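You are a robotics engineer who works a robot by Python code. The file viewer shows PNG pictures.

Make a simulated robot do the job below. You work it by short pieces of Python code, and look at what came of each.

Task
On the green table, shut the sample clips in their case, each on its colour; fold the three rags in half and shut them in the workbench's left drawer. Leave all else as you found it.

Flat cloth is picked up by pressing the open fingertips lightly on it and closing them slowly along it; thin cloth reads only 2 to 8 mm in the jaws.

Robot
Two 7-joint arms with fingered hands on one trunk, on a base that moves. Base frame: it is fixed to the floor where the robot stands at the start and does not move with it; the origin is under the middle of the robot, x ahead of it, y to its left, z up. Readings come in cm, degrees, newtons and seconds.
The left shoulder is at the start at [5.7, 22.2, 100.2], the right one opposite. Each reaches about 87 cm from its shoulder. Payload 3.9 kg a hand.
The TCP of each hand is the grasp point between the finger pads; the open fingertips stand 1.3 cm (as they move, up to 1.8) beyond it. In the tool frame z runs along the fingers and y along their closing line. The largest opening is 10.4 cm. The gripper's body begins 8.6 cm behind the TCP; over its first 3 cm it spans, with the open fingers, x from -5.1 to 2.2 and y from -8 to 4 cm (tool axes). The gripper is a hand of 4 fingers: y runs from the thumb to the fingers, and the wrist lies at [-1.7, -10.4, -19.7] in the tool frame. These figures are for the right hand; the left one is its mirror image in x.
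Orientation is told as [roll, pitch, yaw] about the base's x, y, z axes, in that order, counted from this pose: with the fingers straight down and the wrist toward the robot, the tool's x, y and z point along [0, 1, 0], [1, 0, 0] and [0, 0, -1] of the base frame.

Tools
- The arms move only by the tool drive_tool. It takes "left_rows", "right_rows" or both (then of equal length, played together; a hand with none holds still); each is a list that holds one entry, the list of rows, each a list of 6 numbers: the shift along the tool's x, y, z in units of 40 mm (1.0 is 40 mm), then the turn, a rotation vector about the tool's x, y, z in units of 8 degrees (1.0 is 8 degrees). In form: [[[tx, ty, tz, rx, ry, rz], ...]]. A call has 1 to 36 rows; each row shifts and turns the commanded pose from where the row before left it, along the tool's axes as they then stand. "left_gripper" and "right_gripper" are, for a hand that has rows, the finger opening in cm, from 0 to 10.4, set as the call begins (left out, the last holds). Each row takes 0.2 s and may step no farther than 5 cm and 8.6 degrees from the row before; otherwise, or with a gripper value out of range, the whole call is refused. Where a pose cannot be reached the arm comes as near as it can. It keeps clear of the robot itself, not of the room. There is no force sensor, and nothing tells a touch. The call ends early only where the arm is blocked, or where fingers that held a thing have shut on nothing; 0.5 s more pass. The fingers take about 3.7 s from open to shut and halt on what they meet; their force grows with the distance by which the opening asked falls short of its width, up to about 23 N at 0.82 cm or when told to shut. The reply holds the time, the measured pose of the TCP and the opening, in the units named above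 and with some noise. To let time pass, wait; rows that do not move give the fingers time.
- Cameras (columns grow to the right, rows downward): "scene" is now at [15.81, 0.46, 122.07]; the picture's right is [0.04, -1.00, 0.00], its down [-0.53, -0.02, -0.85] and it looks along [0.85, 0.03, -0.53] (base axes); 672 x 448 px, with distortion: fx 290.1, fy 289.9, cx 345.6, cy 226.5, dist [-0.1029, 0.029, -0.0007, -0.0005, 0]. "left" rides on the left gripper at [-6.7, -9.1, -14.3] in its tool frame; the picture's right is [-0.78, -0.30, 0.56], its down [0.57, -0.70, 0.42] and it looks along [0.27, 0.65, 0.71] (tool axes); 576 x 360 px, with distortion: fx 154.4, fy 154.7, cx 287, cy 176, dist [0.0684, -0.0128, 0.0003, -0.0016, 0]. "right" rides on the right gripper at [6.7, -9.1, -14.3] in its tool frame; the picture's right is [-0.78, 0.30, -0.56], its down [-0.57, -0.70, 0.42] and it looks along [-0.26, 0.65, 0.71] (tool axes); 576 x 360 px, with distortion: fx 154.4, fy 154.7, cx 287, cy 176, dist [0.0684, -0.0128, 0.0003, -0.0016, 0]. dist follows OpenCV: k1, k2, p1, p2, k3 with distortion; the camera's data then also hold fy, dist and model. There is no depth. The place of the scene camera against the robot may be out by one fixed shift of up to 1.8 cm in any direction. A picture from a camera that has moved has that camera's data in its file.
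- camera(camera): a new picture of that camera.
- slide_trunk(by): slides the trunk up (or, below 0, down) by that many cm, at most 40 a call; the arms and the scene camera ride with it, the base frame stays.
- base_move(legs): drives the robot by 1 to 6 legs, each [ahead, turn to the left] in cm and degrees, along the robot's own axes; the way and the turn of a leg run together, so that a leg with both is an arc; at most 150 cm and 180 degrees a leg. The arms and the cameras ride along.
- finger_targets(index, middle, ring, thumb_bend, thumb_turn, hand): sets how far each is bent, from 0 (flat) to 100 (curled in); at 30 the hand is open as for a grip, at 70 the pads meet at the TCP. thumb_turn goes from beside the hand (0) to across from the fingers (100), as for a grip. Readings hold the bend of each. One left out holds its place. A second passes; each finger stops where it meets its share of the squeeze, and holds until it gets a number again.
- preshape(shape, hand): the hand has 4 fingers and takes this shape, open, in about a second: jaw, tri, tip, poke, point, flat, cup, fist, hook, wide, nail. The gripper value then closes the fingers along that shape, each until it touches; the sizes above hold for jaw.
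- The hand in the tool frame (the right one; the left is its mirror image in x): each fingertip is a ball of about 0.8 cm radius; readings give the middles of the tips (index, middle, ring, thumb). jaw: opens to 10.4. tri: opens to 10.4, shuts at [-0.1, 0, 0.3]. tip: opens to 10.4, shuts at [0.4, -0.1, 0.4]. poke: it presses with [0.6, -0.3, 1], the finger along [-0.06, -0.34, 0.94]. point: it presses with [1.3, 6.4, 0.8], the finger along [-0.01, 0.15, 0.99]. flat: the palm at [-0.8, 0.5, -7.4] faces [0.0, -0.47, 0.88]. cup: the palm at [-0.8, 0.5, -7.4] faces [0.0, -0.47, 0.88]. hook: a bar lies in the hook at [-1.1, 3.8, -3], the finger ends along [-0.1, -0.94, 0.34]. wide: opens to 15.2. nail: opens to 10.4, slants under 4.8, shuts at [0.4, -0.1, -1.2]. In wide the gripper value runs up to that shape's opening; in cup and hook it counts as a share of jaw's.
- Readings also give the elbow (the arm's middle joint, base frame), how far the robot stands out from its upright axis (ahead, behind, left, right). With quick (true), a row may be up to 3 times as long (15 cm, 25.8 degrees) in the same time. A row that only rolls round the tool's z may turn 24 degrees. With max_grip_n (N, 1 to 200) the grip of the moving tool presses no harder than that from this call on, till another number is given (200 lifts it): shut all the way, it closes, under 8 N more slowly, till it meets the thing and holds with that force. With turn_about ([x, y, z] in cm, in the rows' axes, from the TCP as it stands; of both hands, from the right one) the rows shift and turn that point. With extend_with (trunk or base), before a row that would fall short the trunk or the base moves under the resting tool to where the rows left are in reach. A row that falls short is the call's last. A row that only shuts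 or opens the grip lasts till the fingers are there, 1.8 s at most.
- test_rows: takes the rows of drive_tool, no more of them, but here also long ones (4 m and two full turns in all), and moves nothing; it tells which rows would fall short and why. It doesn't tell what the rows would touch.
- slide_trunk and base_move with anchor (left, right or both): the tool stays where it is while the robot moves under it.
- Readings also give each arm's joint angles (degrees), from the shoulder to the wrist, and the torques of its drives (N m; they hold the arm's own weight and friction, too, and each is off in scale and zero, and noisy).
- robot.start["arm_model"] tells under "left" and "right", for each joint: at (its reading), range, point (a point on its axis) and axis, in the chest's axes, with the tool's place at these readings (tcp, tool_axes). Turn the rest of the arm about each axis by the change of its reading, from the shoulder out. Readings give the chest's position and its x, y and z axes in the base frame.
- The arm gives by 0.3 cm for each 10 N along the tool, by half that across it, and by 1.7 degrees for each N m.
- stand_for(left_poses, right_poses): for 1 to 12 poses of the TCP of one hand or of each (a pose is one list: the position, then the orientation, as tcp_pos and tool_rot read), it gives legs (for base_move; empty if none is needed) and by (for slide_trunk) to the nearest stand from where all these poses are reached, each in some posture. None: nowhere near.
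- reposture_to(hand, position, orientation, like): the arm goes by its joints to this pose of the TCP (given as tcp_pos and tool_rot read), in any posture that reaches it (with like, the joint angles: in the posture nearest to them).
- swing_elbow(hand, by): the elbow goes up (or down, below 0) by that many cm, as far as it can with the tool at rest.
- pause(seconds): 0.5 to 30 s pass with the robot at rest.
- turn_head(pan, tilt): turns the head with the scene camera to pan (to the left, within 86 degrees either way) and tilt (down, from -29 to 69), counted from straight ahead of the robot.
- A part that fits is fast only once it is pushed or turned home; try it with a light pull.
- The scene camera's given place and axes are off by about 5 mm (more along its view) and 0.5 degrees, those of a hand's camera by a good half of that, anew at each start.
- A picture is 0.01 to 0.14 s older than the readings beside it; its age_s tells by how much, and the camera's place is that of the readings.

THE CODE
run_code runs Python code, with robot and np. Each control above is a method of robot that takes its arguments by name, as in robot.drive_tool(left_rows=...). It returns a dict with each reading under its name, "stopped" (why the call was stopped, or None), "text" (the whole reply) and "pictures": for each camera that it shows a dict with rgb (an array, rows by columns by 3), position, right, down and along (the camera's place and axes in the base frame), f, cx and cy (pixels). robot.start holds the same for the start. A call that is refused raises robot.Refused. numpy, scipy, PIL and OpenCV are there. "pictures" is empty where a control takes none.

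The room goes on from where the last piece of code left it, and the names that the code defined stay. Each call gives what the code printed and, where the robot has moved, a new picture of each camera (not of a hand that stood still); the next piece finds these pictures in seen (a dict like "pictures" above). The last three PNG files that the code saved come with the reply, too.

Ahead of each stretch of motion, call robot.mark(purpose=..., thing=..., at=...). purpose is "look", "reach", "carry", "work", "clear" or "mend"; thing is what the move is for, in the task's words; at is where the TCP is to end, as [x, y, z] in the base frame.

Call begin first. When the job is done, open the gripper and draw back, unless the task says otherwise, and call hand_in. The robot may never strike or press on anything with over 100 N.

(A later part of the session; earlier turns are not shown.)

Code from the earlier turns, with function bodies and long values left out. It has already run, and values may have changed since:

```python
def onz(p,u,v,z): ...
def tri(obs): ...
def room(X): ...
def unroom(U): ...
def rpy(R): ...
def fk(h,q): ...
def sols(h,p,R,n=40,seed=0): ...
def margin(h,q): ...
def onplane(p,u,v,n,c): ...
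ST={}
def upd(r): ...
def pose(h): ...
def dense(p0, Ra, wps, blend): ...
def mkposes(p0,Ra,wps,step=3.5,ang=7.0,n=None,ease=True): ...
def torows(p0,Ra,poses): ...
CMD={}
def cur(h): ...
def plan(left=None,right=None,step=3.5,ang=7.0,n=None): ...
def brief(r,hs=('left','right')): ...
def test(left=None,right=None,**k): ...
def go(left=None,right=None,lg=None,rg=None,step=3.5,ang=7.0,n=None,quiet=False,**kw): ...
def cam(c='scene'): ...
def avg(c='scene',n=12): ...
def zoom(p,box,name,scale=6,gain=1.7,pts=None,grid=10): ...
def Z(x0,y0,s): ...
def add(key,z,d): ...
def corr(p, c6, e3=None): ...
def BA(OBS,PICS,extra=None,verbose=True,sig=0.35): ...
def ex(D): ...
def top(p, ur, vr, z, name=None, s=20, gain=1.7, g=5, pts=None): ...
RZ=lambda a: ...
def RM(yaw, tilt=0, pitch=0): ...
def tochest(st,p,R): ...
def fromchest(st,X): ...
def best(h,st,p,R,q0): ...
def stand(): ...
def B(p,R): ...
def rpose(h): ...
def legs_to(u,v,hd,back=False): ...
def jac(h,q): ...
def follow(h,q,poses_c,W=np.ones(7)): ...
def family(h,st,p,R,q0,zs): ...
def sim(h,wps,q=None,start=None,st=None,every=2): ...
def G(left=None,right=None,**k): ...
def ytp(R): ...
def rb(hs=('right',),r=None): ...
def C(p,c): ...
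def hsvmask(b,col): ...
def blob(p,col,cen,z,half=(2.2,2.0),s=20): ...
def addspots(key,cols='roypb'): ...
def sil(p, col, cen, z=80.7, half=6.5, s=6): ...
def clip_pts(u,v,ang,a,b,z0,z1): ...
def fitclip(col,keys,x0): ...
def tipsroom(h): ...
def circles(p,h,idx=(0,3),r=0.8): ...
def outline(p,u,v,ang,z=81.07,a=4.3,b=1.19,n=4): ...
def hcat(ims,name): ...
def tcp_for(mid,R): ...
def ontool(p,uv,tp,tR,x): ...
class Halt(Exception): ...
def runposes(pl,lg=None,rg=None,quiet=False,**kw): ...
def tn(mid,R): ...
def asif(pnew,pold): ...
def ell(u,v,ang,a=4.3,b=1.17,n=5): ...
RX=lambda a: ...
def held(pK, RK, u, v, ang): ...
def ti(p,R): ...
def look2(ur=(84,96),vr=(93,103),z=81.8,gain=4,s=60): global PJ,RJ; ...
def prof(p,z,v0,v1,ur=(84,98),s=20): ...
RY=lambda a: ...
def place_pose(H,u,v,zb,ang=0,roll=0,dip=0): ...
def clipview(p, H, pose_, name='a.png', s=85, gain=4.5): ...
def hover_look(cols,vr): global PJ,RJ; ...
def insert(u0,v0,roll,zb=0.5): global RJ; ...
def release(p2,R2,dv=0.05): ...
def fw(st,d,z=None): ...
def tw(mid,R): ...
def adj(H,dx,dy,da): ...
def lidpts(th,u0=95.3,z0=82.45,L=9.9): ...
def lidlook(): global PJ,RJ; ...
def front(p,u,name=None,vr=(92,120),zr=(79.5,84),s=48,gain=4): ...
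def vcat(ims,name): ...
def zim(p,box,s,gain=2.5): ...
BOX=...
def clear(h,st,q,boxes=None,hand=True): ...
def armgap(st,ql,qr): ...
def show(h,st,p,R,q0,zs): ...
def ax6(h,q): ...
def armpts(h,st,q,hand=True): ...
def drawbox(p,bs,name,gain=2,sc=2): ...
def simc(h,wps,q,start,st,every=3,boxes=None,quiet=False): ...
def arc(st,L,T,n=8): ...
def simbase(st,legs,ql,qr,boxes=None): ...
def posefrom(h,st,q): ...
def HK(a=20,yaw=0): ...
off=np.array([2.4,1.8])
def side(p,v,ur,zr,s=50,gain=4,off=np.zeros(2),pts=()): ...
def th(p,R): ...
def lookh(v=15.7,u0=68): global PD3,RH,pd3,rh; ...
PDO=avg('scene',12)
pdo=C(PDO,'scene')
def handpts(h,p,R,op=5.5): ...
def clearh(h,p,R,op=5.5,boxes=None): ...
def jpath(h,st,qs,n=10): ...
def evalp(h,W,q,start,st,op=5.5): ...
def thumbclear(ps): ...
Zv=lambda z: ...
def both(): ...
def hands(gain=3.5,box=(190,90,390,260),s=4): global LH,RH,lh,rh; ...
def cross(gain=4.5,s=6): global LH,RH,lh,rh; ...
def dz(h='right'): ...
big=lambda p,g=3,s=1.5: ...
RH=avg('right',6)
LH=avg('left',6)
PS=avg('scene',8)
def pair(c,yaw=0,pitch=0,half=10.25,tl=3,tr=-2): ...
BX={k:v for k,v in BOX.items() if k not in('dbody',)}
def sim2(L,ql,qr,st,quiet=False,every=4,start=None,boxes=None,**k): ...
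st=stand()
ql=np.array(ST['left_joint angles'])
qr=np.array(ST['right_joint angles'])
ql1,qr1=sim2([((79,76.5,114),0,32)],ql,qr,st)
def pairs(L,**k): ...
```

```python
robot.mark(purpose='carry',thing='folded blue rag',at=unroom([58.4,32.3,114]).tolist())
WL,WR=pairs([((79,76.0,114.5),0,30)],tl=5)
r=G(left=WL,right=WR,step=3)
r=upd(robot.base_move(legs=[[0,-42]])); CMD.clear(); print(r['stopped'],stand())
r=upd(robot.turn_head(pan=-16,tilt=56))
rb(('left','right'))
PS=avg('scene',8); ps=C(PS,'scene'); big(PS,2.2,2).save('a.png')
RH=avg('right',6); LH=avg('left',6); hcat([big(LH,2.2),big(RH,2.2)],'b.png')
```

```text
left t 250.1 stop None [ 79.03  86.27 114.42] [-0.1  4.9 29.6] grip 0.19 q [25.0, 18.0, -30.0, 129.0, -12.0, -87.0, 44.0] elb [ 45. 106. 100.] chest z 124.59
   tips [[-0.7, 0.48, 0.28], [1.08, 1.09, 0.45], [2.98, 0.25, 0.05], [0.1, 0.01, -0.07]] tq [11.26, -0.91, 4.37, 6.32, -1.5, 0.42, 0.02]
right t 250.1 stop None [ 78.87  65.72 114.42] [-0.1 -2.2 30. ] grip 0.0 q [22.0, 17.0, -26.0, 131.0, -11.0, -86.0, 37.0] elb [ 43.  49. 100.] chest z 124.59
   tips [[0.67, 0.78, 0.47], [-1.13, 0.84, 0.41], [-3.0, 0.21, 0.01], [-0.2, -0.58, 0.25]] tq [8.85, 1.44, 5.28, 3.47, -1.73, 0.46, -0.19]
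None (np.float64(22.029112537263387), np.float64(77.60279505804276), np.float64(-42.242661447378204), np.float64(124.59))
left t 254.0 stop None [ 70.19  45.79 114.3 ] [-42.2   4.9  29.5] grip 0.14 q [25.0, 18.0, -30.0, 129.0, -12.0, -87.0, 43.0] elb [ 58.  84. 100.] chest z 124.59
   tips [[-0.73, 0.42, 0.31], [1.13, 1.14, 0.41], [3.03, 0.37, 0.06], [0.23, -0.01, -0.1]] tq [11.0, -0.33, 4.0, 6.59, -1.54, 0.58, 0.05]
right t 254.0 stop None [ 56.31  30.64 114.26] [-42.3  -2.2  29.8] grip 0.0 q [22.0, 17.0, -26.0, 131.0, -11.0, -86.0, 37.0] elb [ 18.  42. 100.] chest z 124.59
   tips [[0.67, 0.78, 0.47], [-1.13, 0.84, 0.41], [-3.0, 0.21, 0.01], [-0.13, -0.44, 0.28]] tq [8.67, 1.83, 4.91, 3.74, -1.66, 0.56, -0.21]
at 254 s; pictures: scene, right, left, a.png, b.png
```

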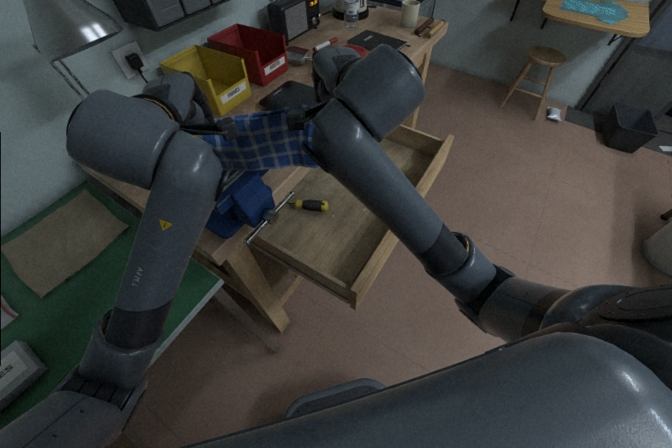

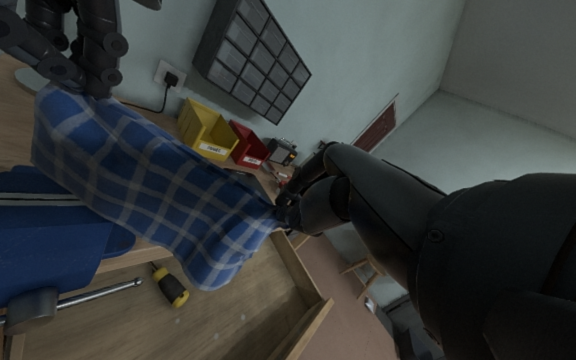

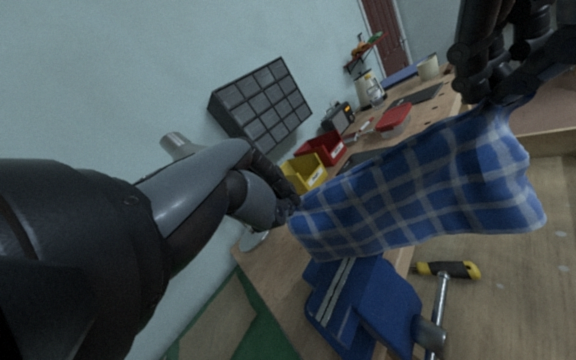

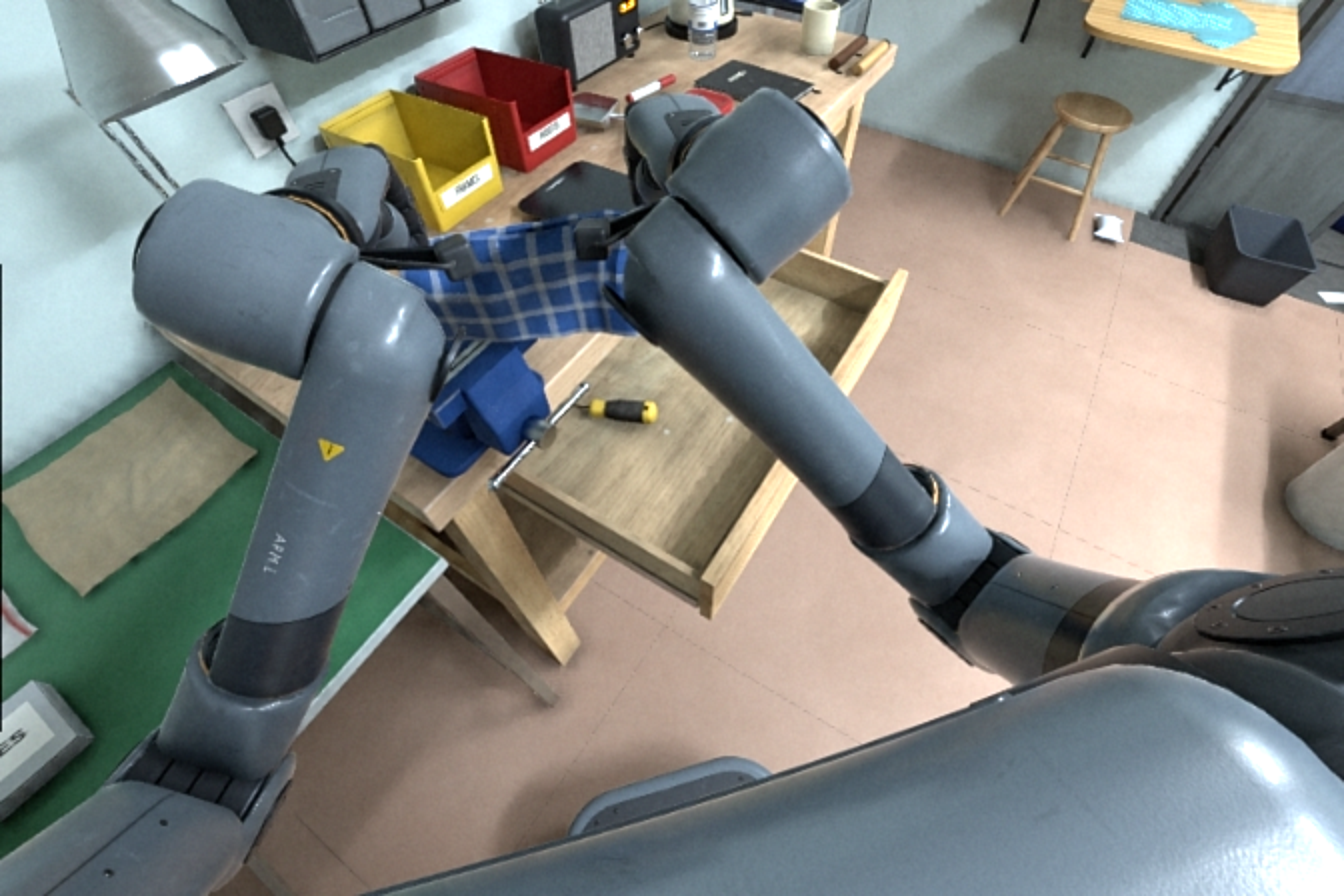

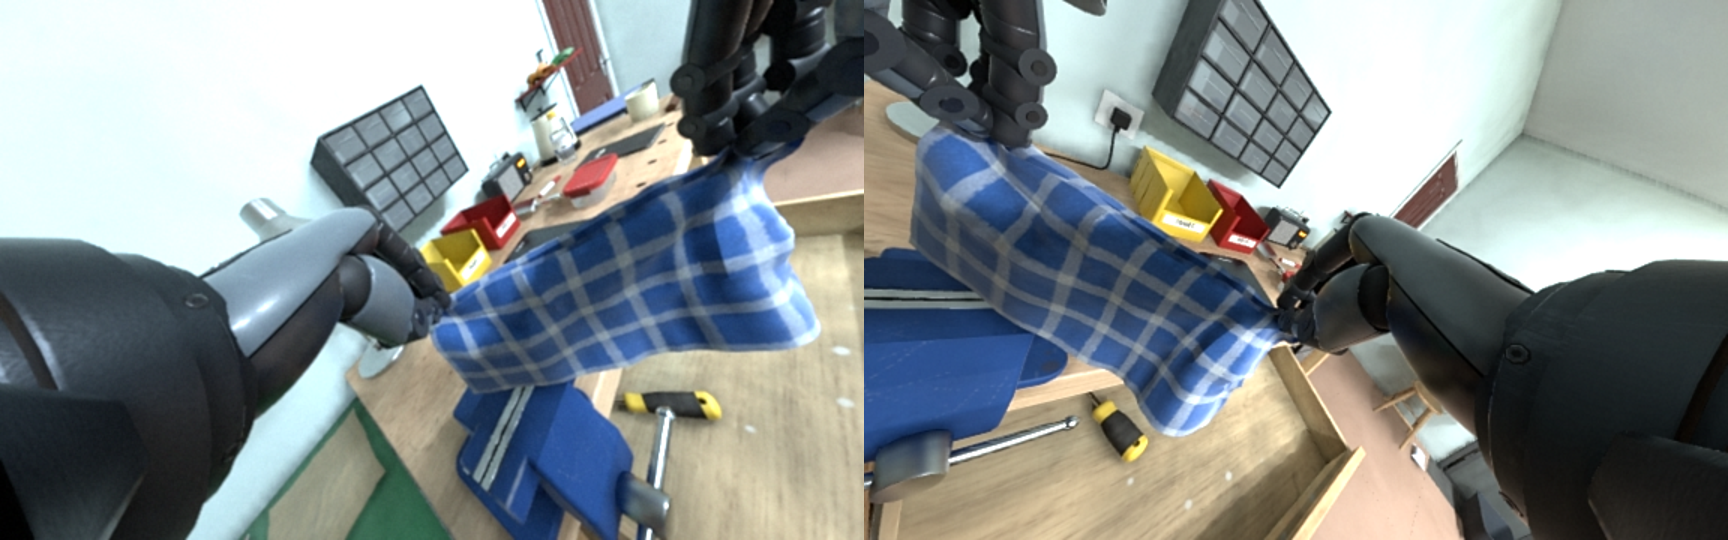

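```python
rh=C(RH,'right'); lh=C(LH,'left')
def cent(p,x,y,r=4):
    a=p['rgbf'][...,2]; x0,y0=int(round(x)),int(round(y)); w=a[y0-r:y0+r+1,x0-r:x0+r+1]; w=np.clip(w-np.percentile(w,65),0,None)**2
    Y,X=np.mgrid[-r:r+1,-r:r+1]; return x0+(w*X).sum()/w.sum(),y0+(w*Y).sum()/w.sum()
for l_,r_,s_ in [((500,285.3),(177.3,320.7),(381.5,271)),((564.7,268.7),(218,336),(416.7,269)),((560.7,234),(242.7,318),(431,254))]:
    L_=cent(LH,*l_);R_=cent(RH,*r_,3);S_=np.array(cent(PDO,*s_,3))+off
    X,e=tri([(lh,*L_),(rh,*R_),(pdo,*S_)]); X2,e2=tri([(rh,*R_),(pdo,*S_)]); X3,e3=tri([(lh,*L_),(rh,*R_)]); print(room(X).round(2),e,room(X2).round(2),room(X3).round(2))
hcat([top(x,(36,72),(5,50),73,'a.png',s=17,gain=2.2) for x in (rh,ps)],'a.png')
LAY1=[((56,33,114),-28,28,dict(tl=10)),((48,27.2,102),-12,15,dict(tl=12)),((46,27.2,93),-3,3,dict(tl=12))]
WL,WR=pairs(LAY1+[((47,27.2,84),0,0,dict(tl=8)),((55,27.2,75),0,-3,dict(tl=2))])
test(left=[B(*w) for w in WL],right=[B(*w) for w in WR])
```

```text
[60.97 24.78 70.55] [0.45, 0.17, 0.29] [61.19 24.73 70.  ] [60.36 26.25 74.11]
[53.87 17.76 70.77] [0.51, 0.18, 0.34] [53.93 17.85 70.45] [53.73 19.59 74.18]
[53.71  9.83 70.74] [0.55, 0.22, 0.36] [53.69 10.08 70.61] [53.59 11.89 73.8 ]
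18 rows: every row is in reach
left fingertips at the last pose, as now bent (base frame): [[42.5, 51.1, 74.6], [42.7, 53.0, 74.5], [41.3, 54.6, 74.8], [41.8, 51.8, 75.1]]
right fingertips at the last pose, as now bent (base frame): [[48.3, 32.9, 74.6], [48.9, 31.2, 74.6], [48.9, 29.2, 74.9], [47.4, 31.7, 74.9]]
at 254 s; pictures: scene, a.png
```

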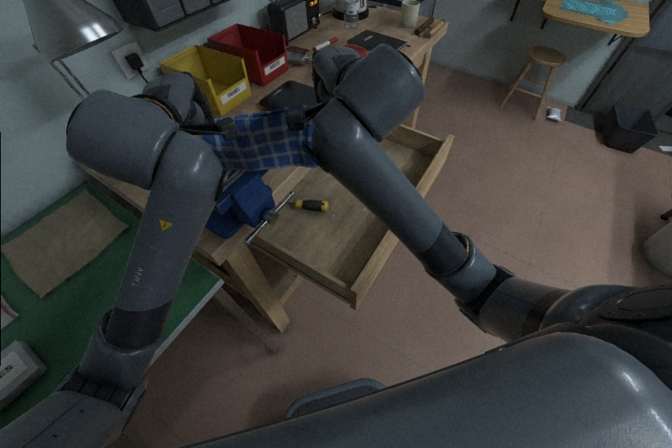

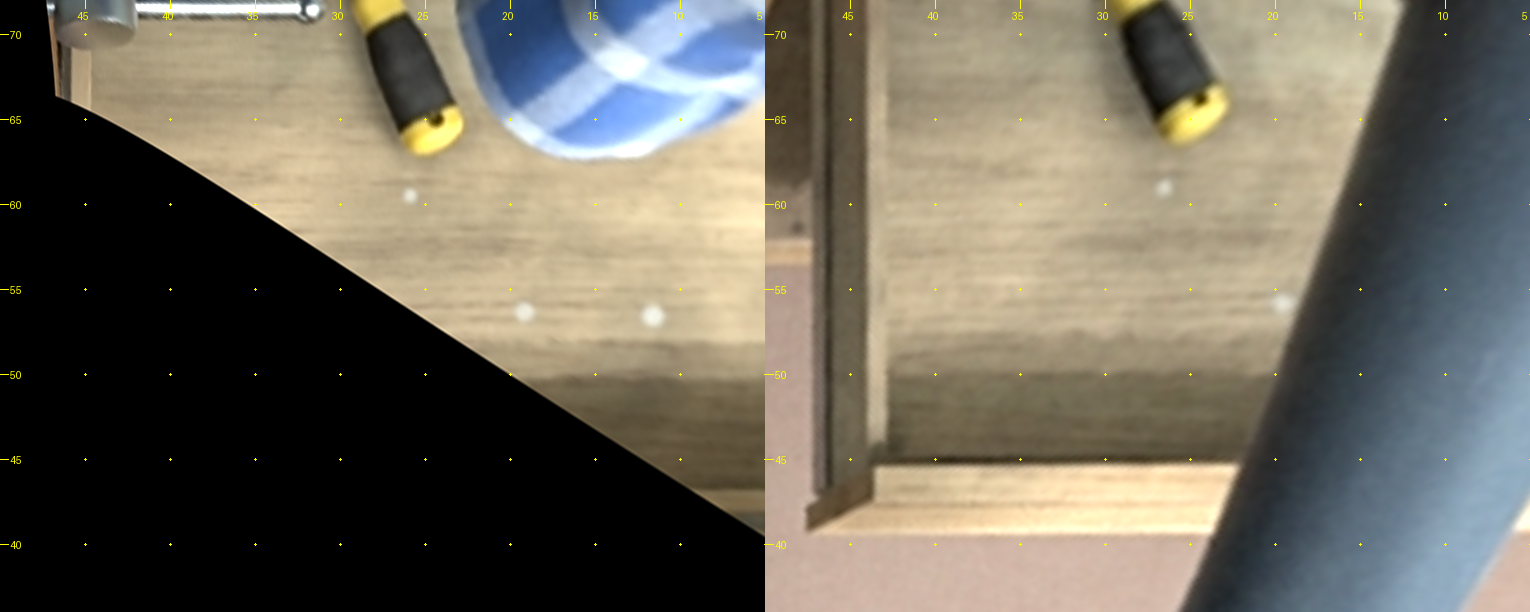

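```python
LAY1=[((56,33,114),-28,28,dict(tl=10)),((49,27.2,102),-12,15,dict(tl=12)),((47.5,27.0,89),0,0,dict(tl=10))]
WL,WR=pairs(LAY1)
robot.mark(purpose='carry',thing='folded blue rag',at=unroom([55,17,75]).tolist())
r=G(left=WL,right=WR,step=3)
st=stand(); print(armgap(st,np.array(ST['left_joint angles']),np.array(ST['right_joint angles'])))
def views(g=2.4):
    global PS,ps,RH,rh,LH,lh
    PS=avg('scene',8); ps=C(PS,'scene'); RH=avg('right',6); rh=C(RH,'right'); LH=avg('left',6); lh=C(LH,'left')
    hcat([big(LH,g),big(RH,g)],'b.png')
views(); zoom(ps,(240,150,470,330),'a.png',scale=5,gain=2.4,grid=20)
```

```text
left t 257.9 stop None [47.53 37.17 88.9 ] [-0.1 10.1 -0. ] grip 0.08 q [38.0, -2.0, -71.0, 89.0, -2.0, -111.0, 121.0] elb [ 52.  73. 102.] chest z 124.61
   tips [[-0.73, 0.56, 0.37], [1.15, 1.08, 0.35], [3.01, 0.33, 0.01], [0.2, 0.09, -0.21]] tq [9.53, -5.76, 3.92, 7.6, -1.18, -0.64, -0.02]
right t 257.9 stop None [47.54 16.75 88.87] [ 0.2 -2.  -0. ] grip 0.0 q [18.0, 34.0, -6.0, 95.0, 56.0, -75.0, -28.0] elb [ 11.  37. 103.] chest z 124.61
   tips [[0.67, 0.78, 0.47], [-1.13, 0.84, 0.41], [-3.0, 0.21, 0.01], [-0.13, -0.44, 0.28]] tq [11.88, 11.15, 7.56, 4.55, -1.38, 0.94, -0.32]
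5.2
at 258 s; pictures: scene, right, left, b.png, a.png
```

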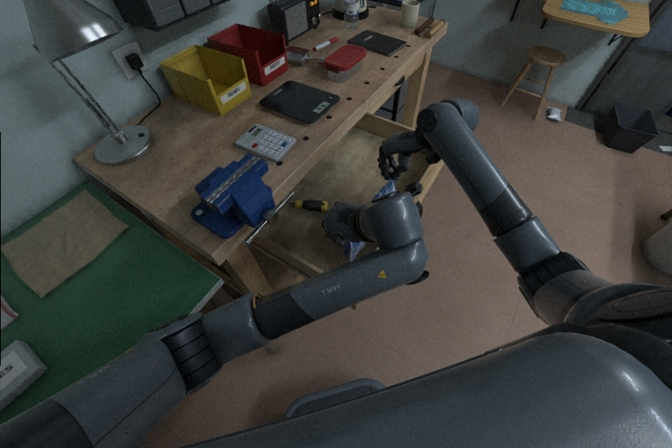

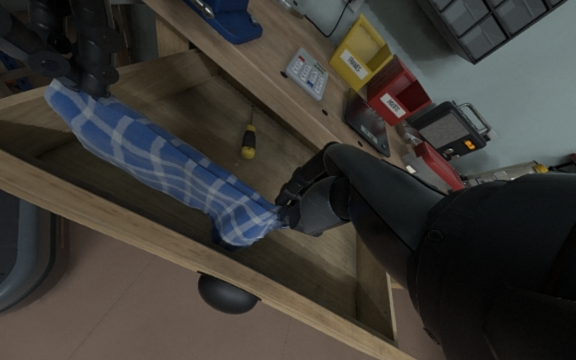

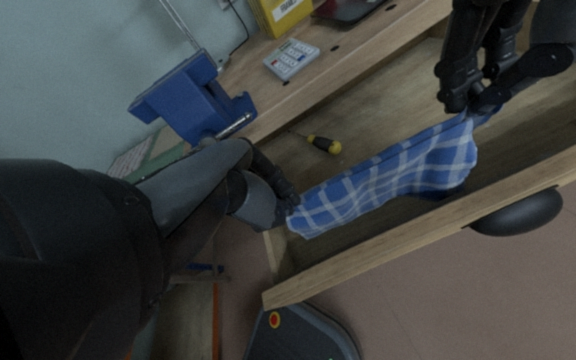

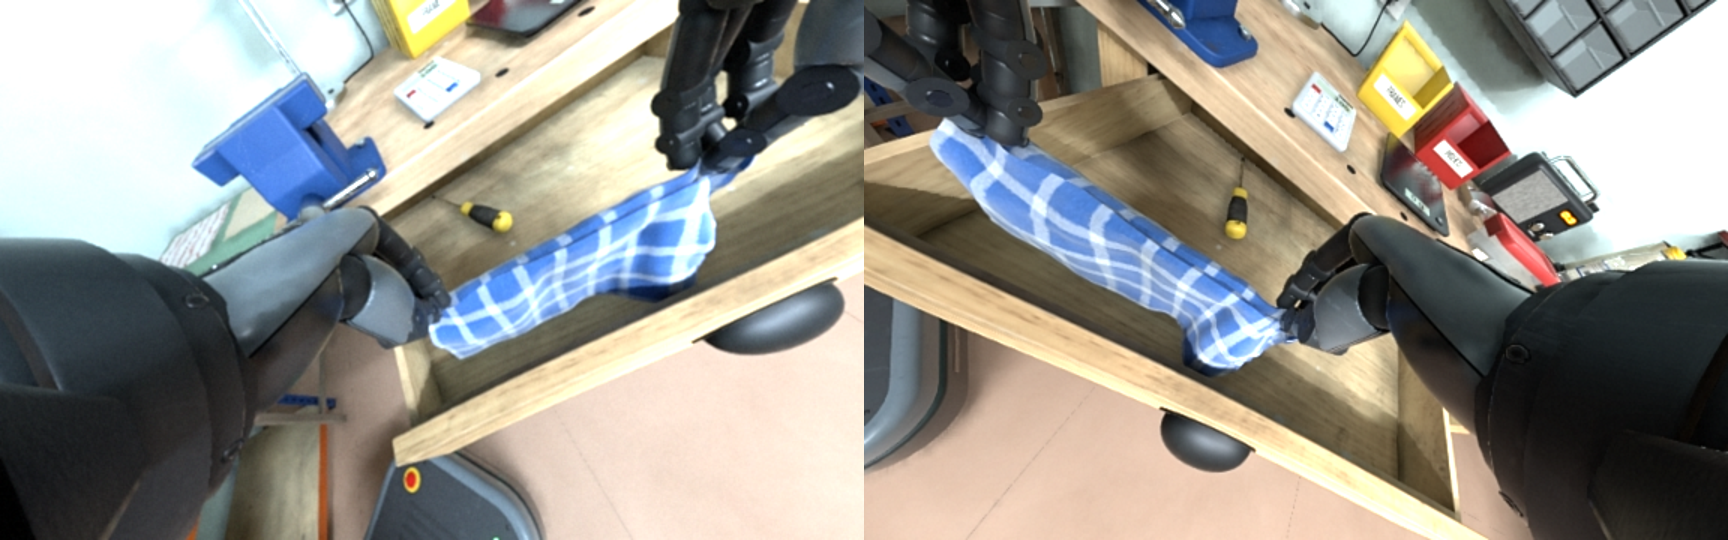

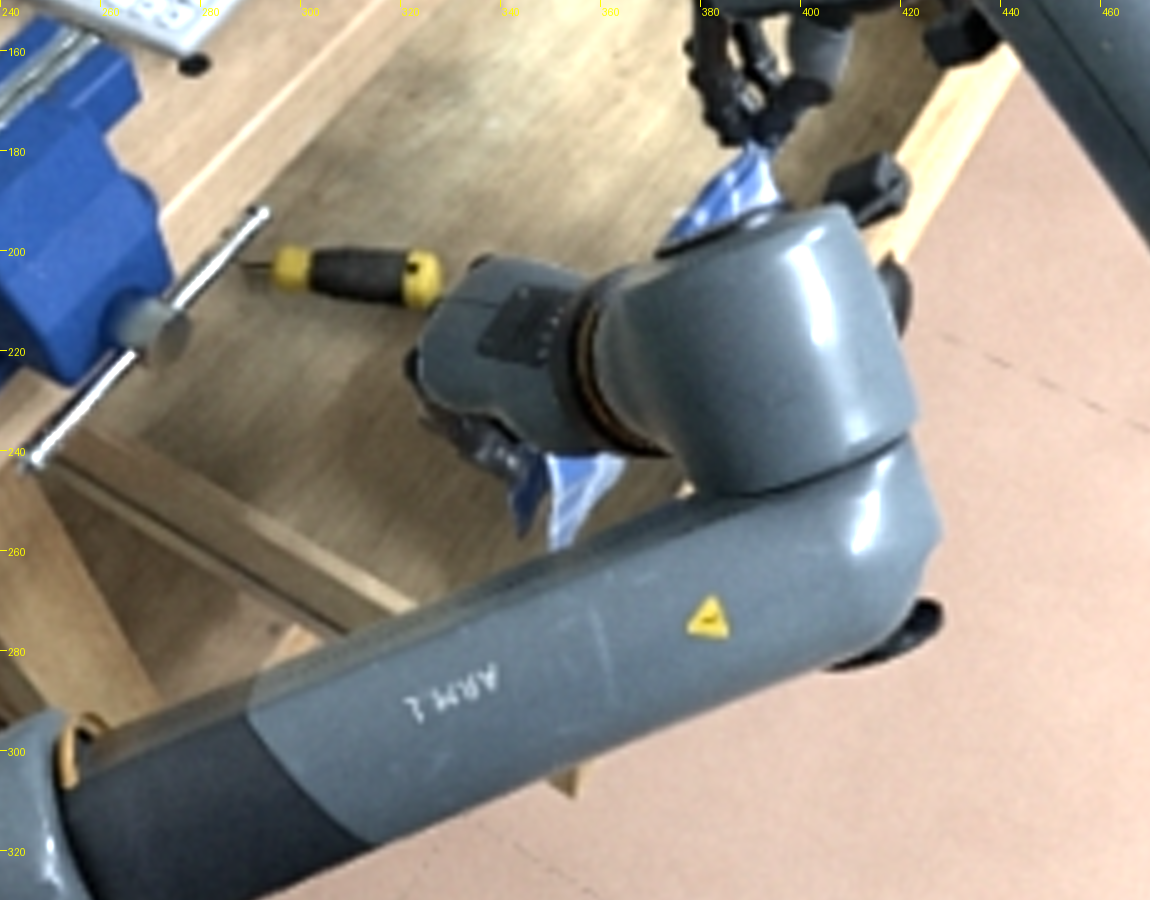

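```python
L_=cent(LH,346,163.3,3);R_=cent(RH,237.3,165.3,3)
X,e=tri([(lh,*L_),(rh,*R_)]); print(room(X).round(2),e)
for z in (72.5,73,73.5): print(z,room(onz(lh,*L_,z)).round(1),room(onz(rh,*R_,z)).round(1))
hcat([top(x,(36,72),(-16,50),73,'a.png',s=12,gain=3.2) for x in (lh,rh)],'a.png')
hcat([top(x,(36,50),(-16,50),82.7,'c.png',s=12,gain=2.2) for x in (lh,rh)],'c.png')
```

```text
[59.45 25.09 73.46] [0.07, 0.07]
72.5 [60.  24.8 72.5] [60.2 25.2 72.5]
73 [59.7 25.  73. ] [59.9 25.1 73. ]
73.5 [59.3 25.1 73.5] [59.5 25.1 73.5]
at 258 s; pictures: a.png, c.png
```

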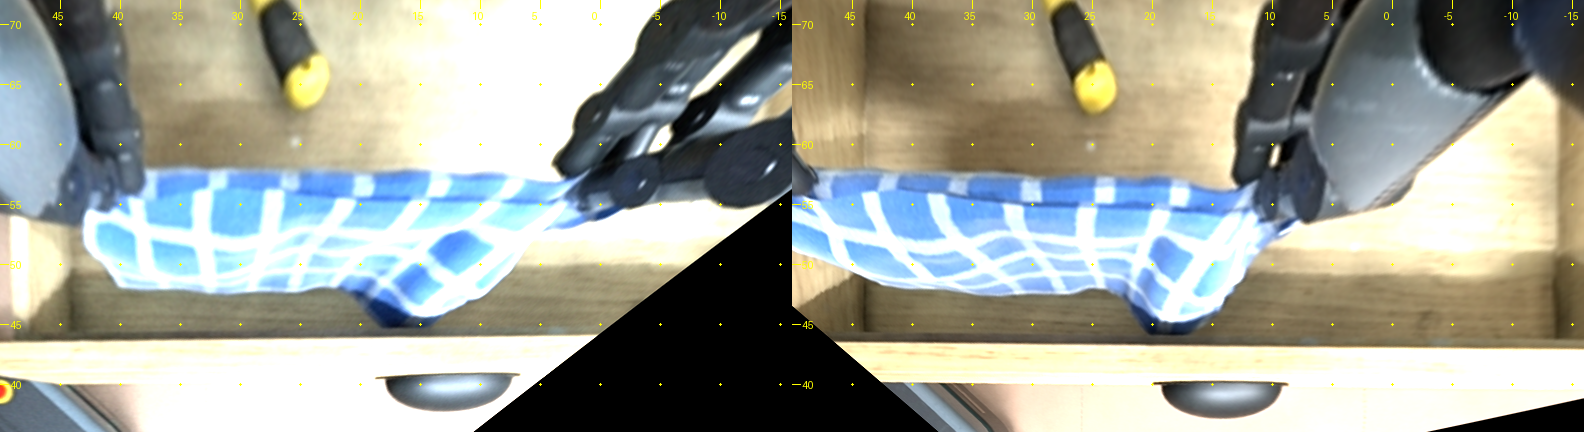

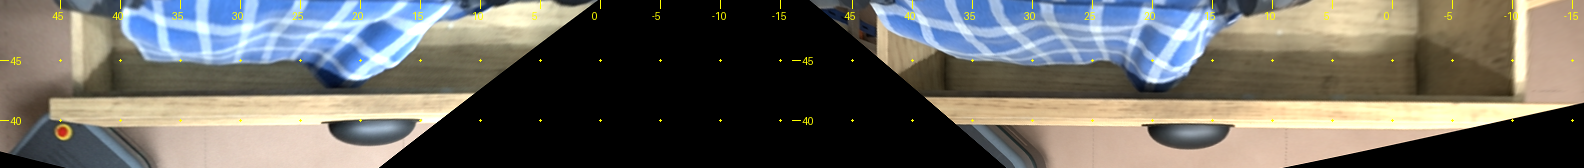

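```python
VC=27.0
LAY2=[((45.3,VC,85.2),0,0,dict(tl=9,step=1.5)),((48.3,VC,83.2),0,0,dict(tl=8,step=1.0)),((52,VC,80),0,0,dict(tl=6,step=1.2)),((57,VC,75.8),0,-3,dict(tl=3,step=1.2))]
WL,WR=pairs(LAY2)
test(left=[B(w[0],w[1]) for w in WL],right=[B(w[0],w[1]) for w in WR])
try: r=G(left=WL,right=WR)
except Halt as e: print('halt',e)
both(); views(3.2)
hcat([top(x,(40,66),(8,46),73.8,'a.png',s=21,gain=3.6) for x in (lh,rh)],'a.png')
```

```text
8 rows: every row is in reach
left fingertips at the last pose, as now bent (base frame): [[44.5, 51.5, 75.4], [44.6, 53.4, 75.3], [43.3, 55.0, 75.6], [43.9, 52.3, 75.9]]
right fingertips at the last pose, as now bent (base frame): [[50.3, 33.3, 75.4], [50.8, 31.6, 75.4], [50.8, 29.6, 75.7], [49.3, 32.1, 75.6]]
left t 263.0 stop None [56.97 37.11 75.85] [ 0.2  3.5 -2.9] grip 0.08 q [45.0, 5.0, -78.0, 68.0, 14.0, -89.0, 123.0] elb [ 56.  73. 104.] chest z 124.61
   tips [[-0.73, 0.56, 0.37], [1.15, 1.08, 0.35], [3.01, 0.33, 0.01], [0.2, 0.09, -0.21]] tq [10.54, -2.03, 3.84, 5.4, -0.98, -0.95, 0.03]
right t 263.0 stop None [57.01 16.86 75.67] [ 0.4 -2.  -2.9] grip 0.0 q [35.0, 20.0, -18.0, 54.0, 52.0, -57.0, -38.0] elb [ 22.  38. 104.] chest z 124.61
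   tips [[0.67, 0.78, 0.47], [-1.13, 0.84, 0.41], [-3.0, 0.21, 0.01], [-0.13, -0.44, 0.28]] tq [15.13, 10.01, 4.98, 5.08, -1.57, 1.04, -0.3]
left [[57.51, 36.35, 75.5], [58.02, 38.23, 75.38], [57.29, 40.11, 75.64], [57.07, 37.32, 76.04]] [-0.03 -0.14  0.05]
right [[57.76, 17.55, 75.18], [57.83, 15.75, 75.18], [57.24, 13.86, 75.54], [56.56, 16.73, 75.41]] [ 0.01  0.11 -0.13]
at 263 s; pictures: scene, right, left, b.png, a.png
```

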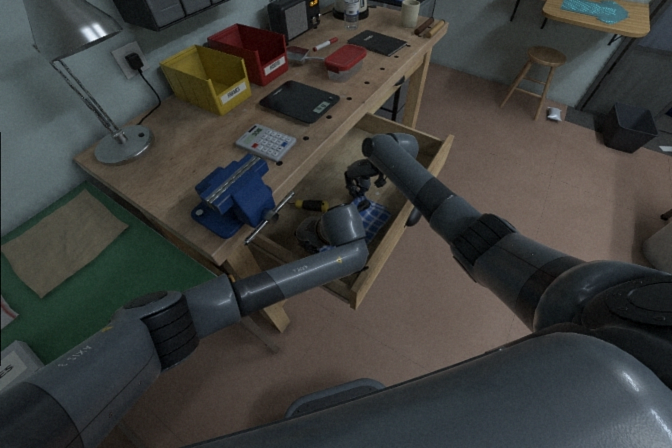

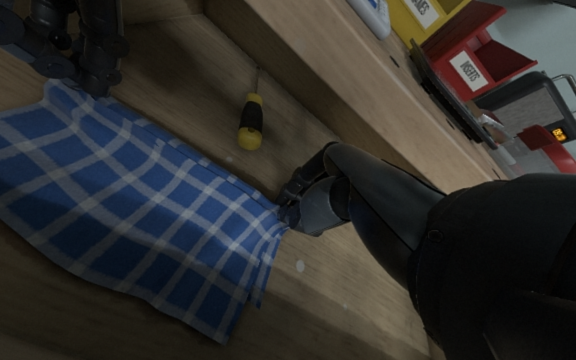

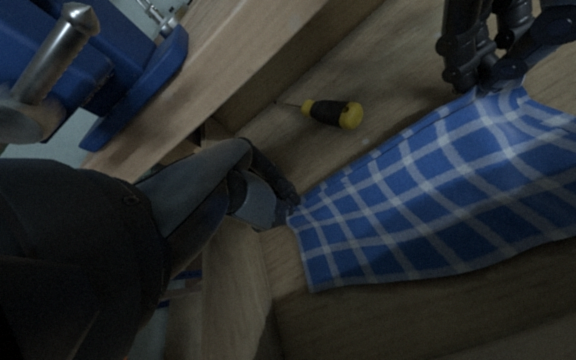

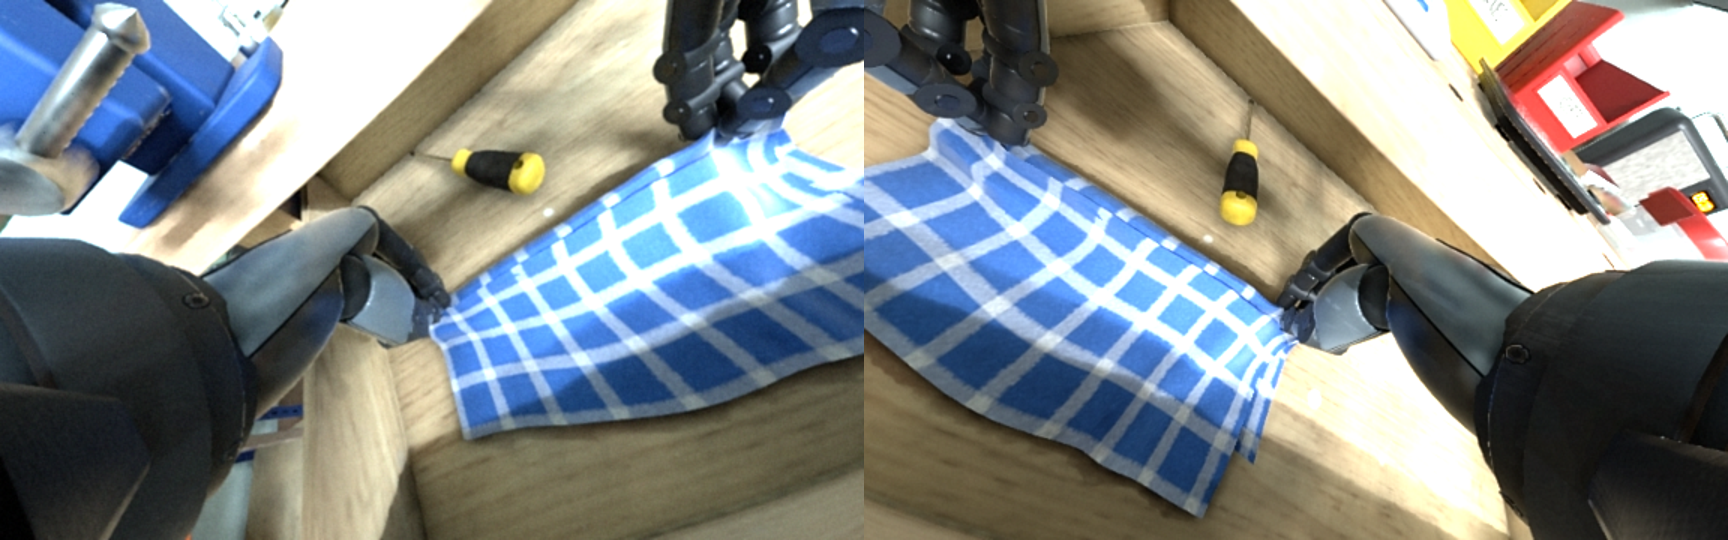

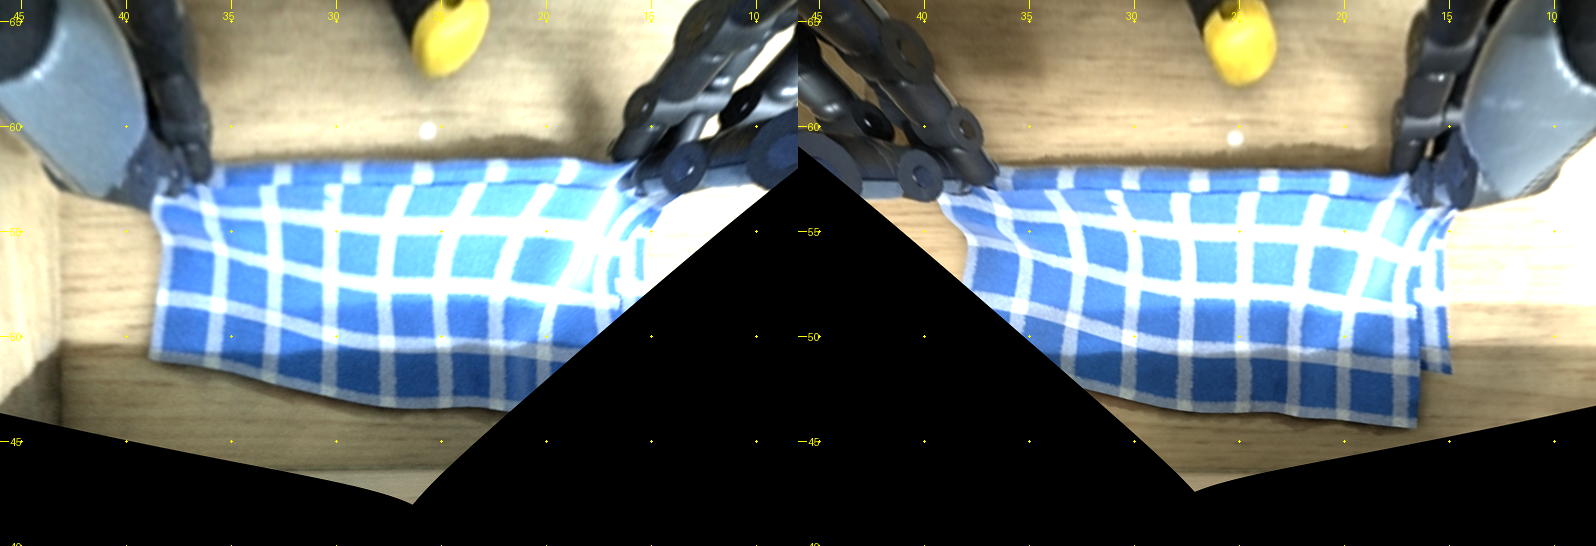

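```python
robot.mark(purpose='clear',thing='folded blue rag',at=unroom([57,16.8,84]).tolist())
WL,WR=pairs([((57.4,VC,75.2),0,-3,dict(tl=3,step=0.4))])
r=G(left=WL,right=WR,lg=4.0,rg=4.0,n=6)
both(); views(3.2)
hcat([top(x,(40,66),(8,46),73.5,'a.png',s=21,gain=3.6) for x in (lh,rh)],'a.png')
```

```text
left t 264.6 stop None [57.38 37.23 75.19] [-0.   3.2 -2.8] grip 3.81 q [45.0, 5.0, -79.0, 67.0, 14.0, -87.0, 123.0] elb [ 56.  73. 104.] chest z 124.61
   tips [[-0.87, 2.76, 0.34], [1.14, 2.79, 0.36], [3.21, 2.78, -0.01], [-0.05, -2.95, 0.32]] tq [12.81, -3.36, 4.75, 5.94, -1.43, -0.25, 0.14]
right t 264.6 stop None [57.38 16.81 75.23] [-0.1 -2.  -2.9] grip 4.05 q [36.0, 20.0, -19.0, 52.0, 52.0, -56.0, -38.0] elb [ 23.  38. 104.] chest z 124.61
   tips [[0.91, 2.8, 0.46], [-1.1, 2.75, 0.37], [-3.18, 2.81, -0.04], [0.0, -2.85, 0.36]] tq [14.7, 6.76, 4.17, 5.16, -0.49, 0.44, -0.21]
left [[60.12, 36.33, 74.76], [60.15, 38.34, 74.63], [60.16, 40.43, 74.89], [54.42, 37.17, 75.02]] [-0.02 -0.02 -0.01]
right [[60.16, 17.74, 74.66], [60.11, 15.72, 74.68], [60.18, 13.63, 75.02], [54.52, 16.82, 75.01]] [-0.02  0.06  0.03]
at 265 s; pictures: scene, right, left, b.png, a.png
```

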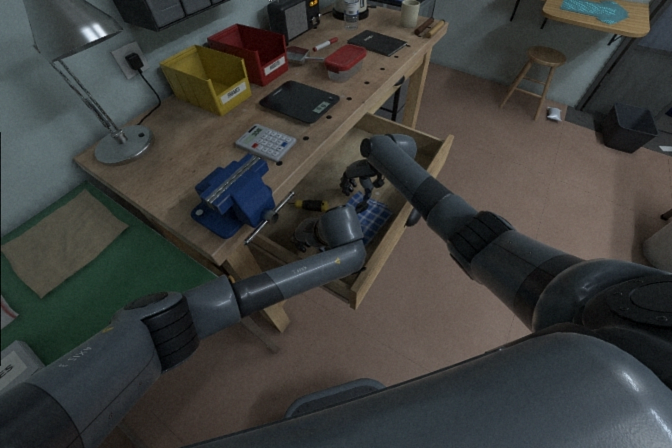

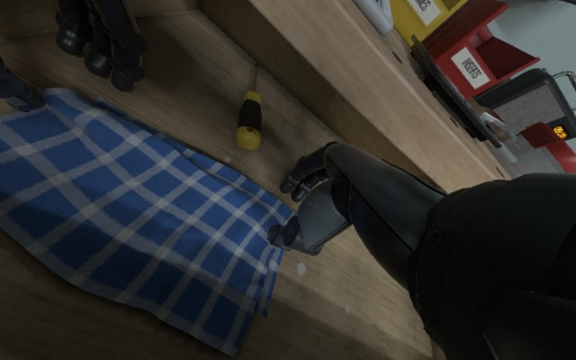

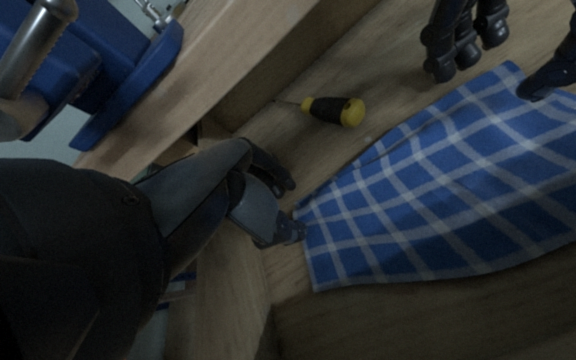

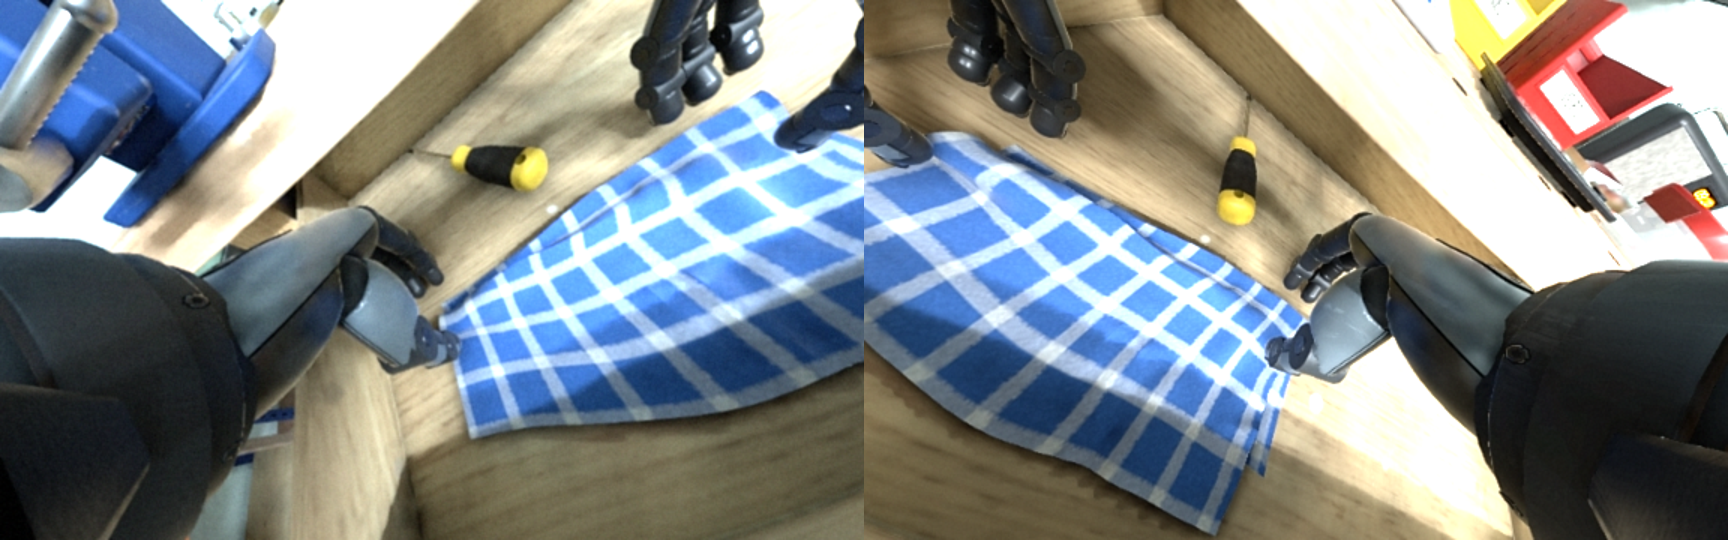

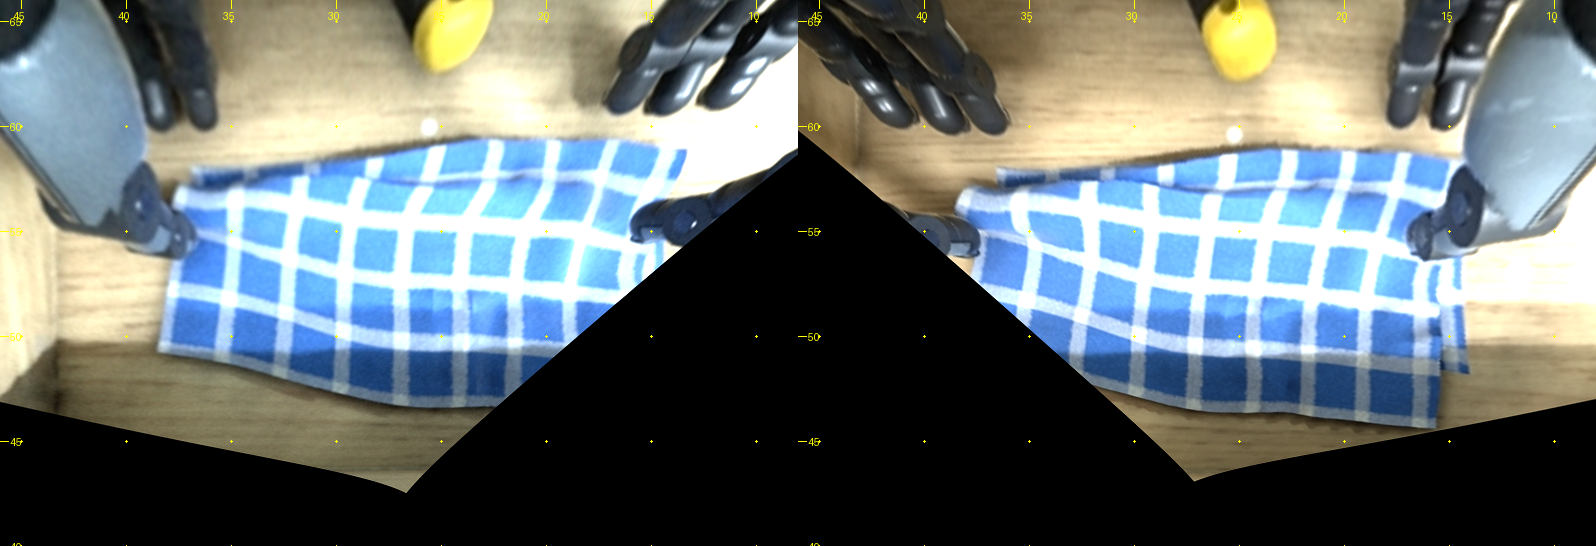

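```python
zoom(rh,(0,70,200,230),'a.png',scale=6,gain=3,grid=20); zoom(lh,(260,170,420,310),'c.png',scale=7,gain=3,grid=20)
```

```text
at 265 s; pictures: a.png, c.png
```

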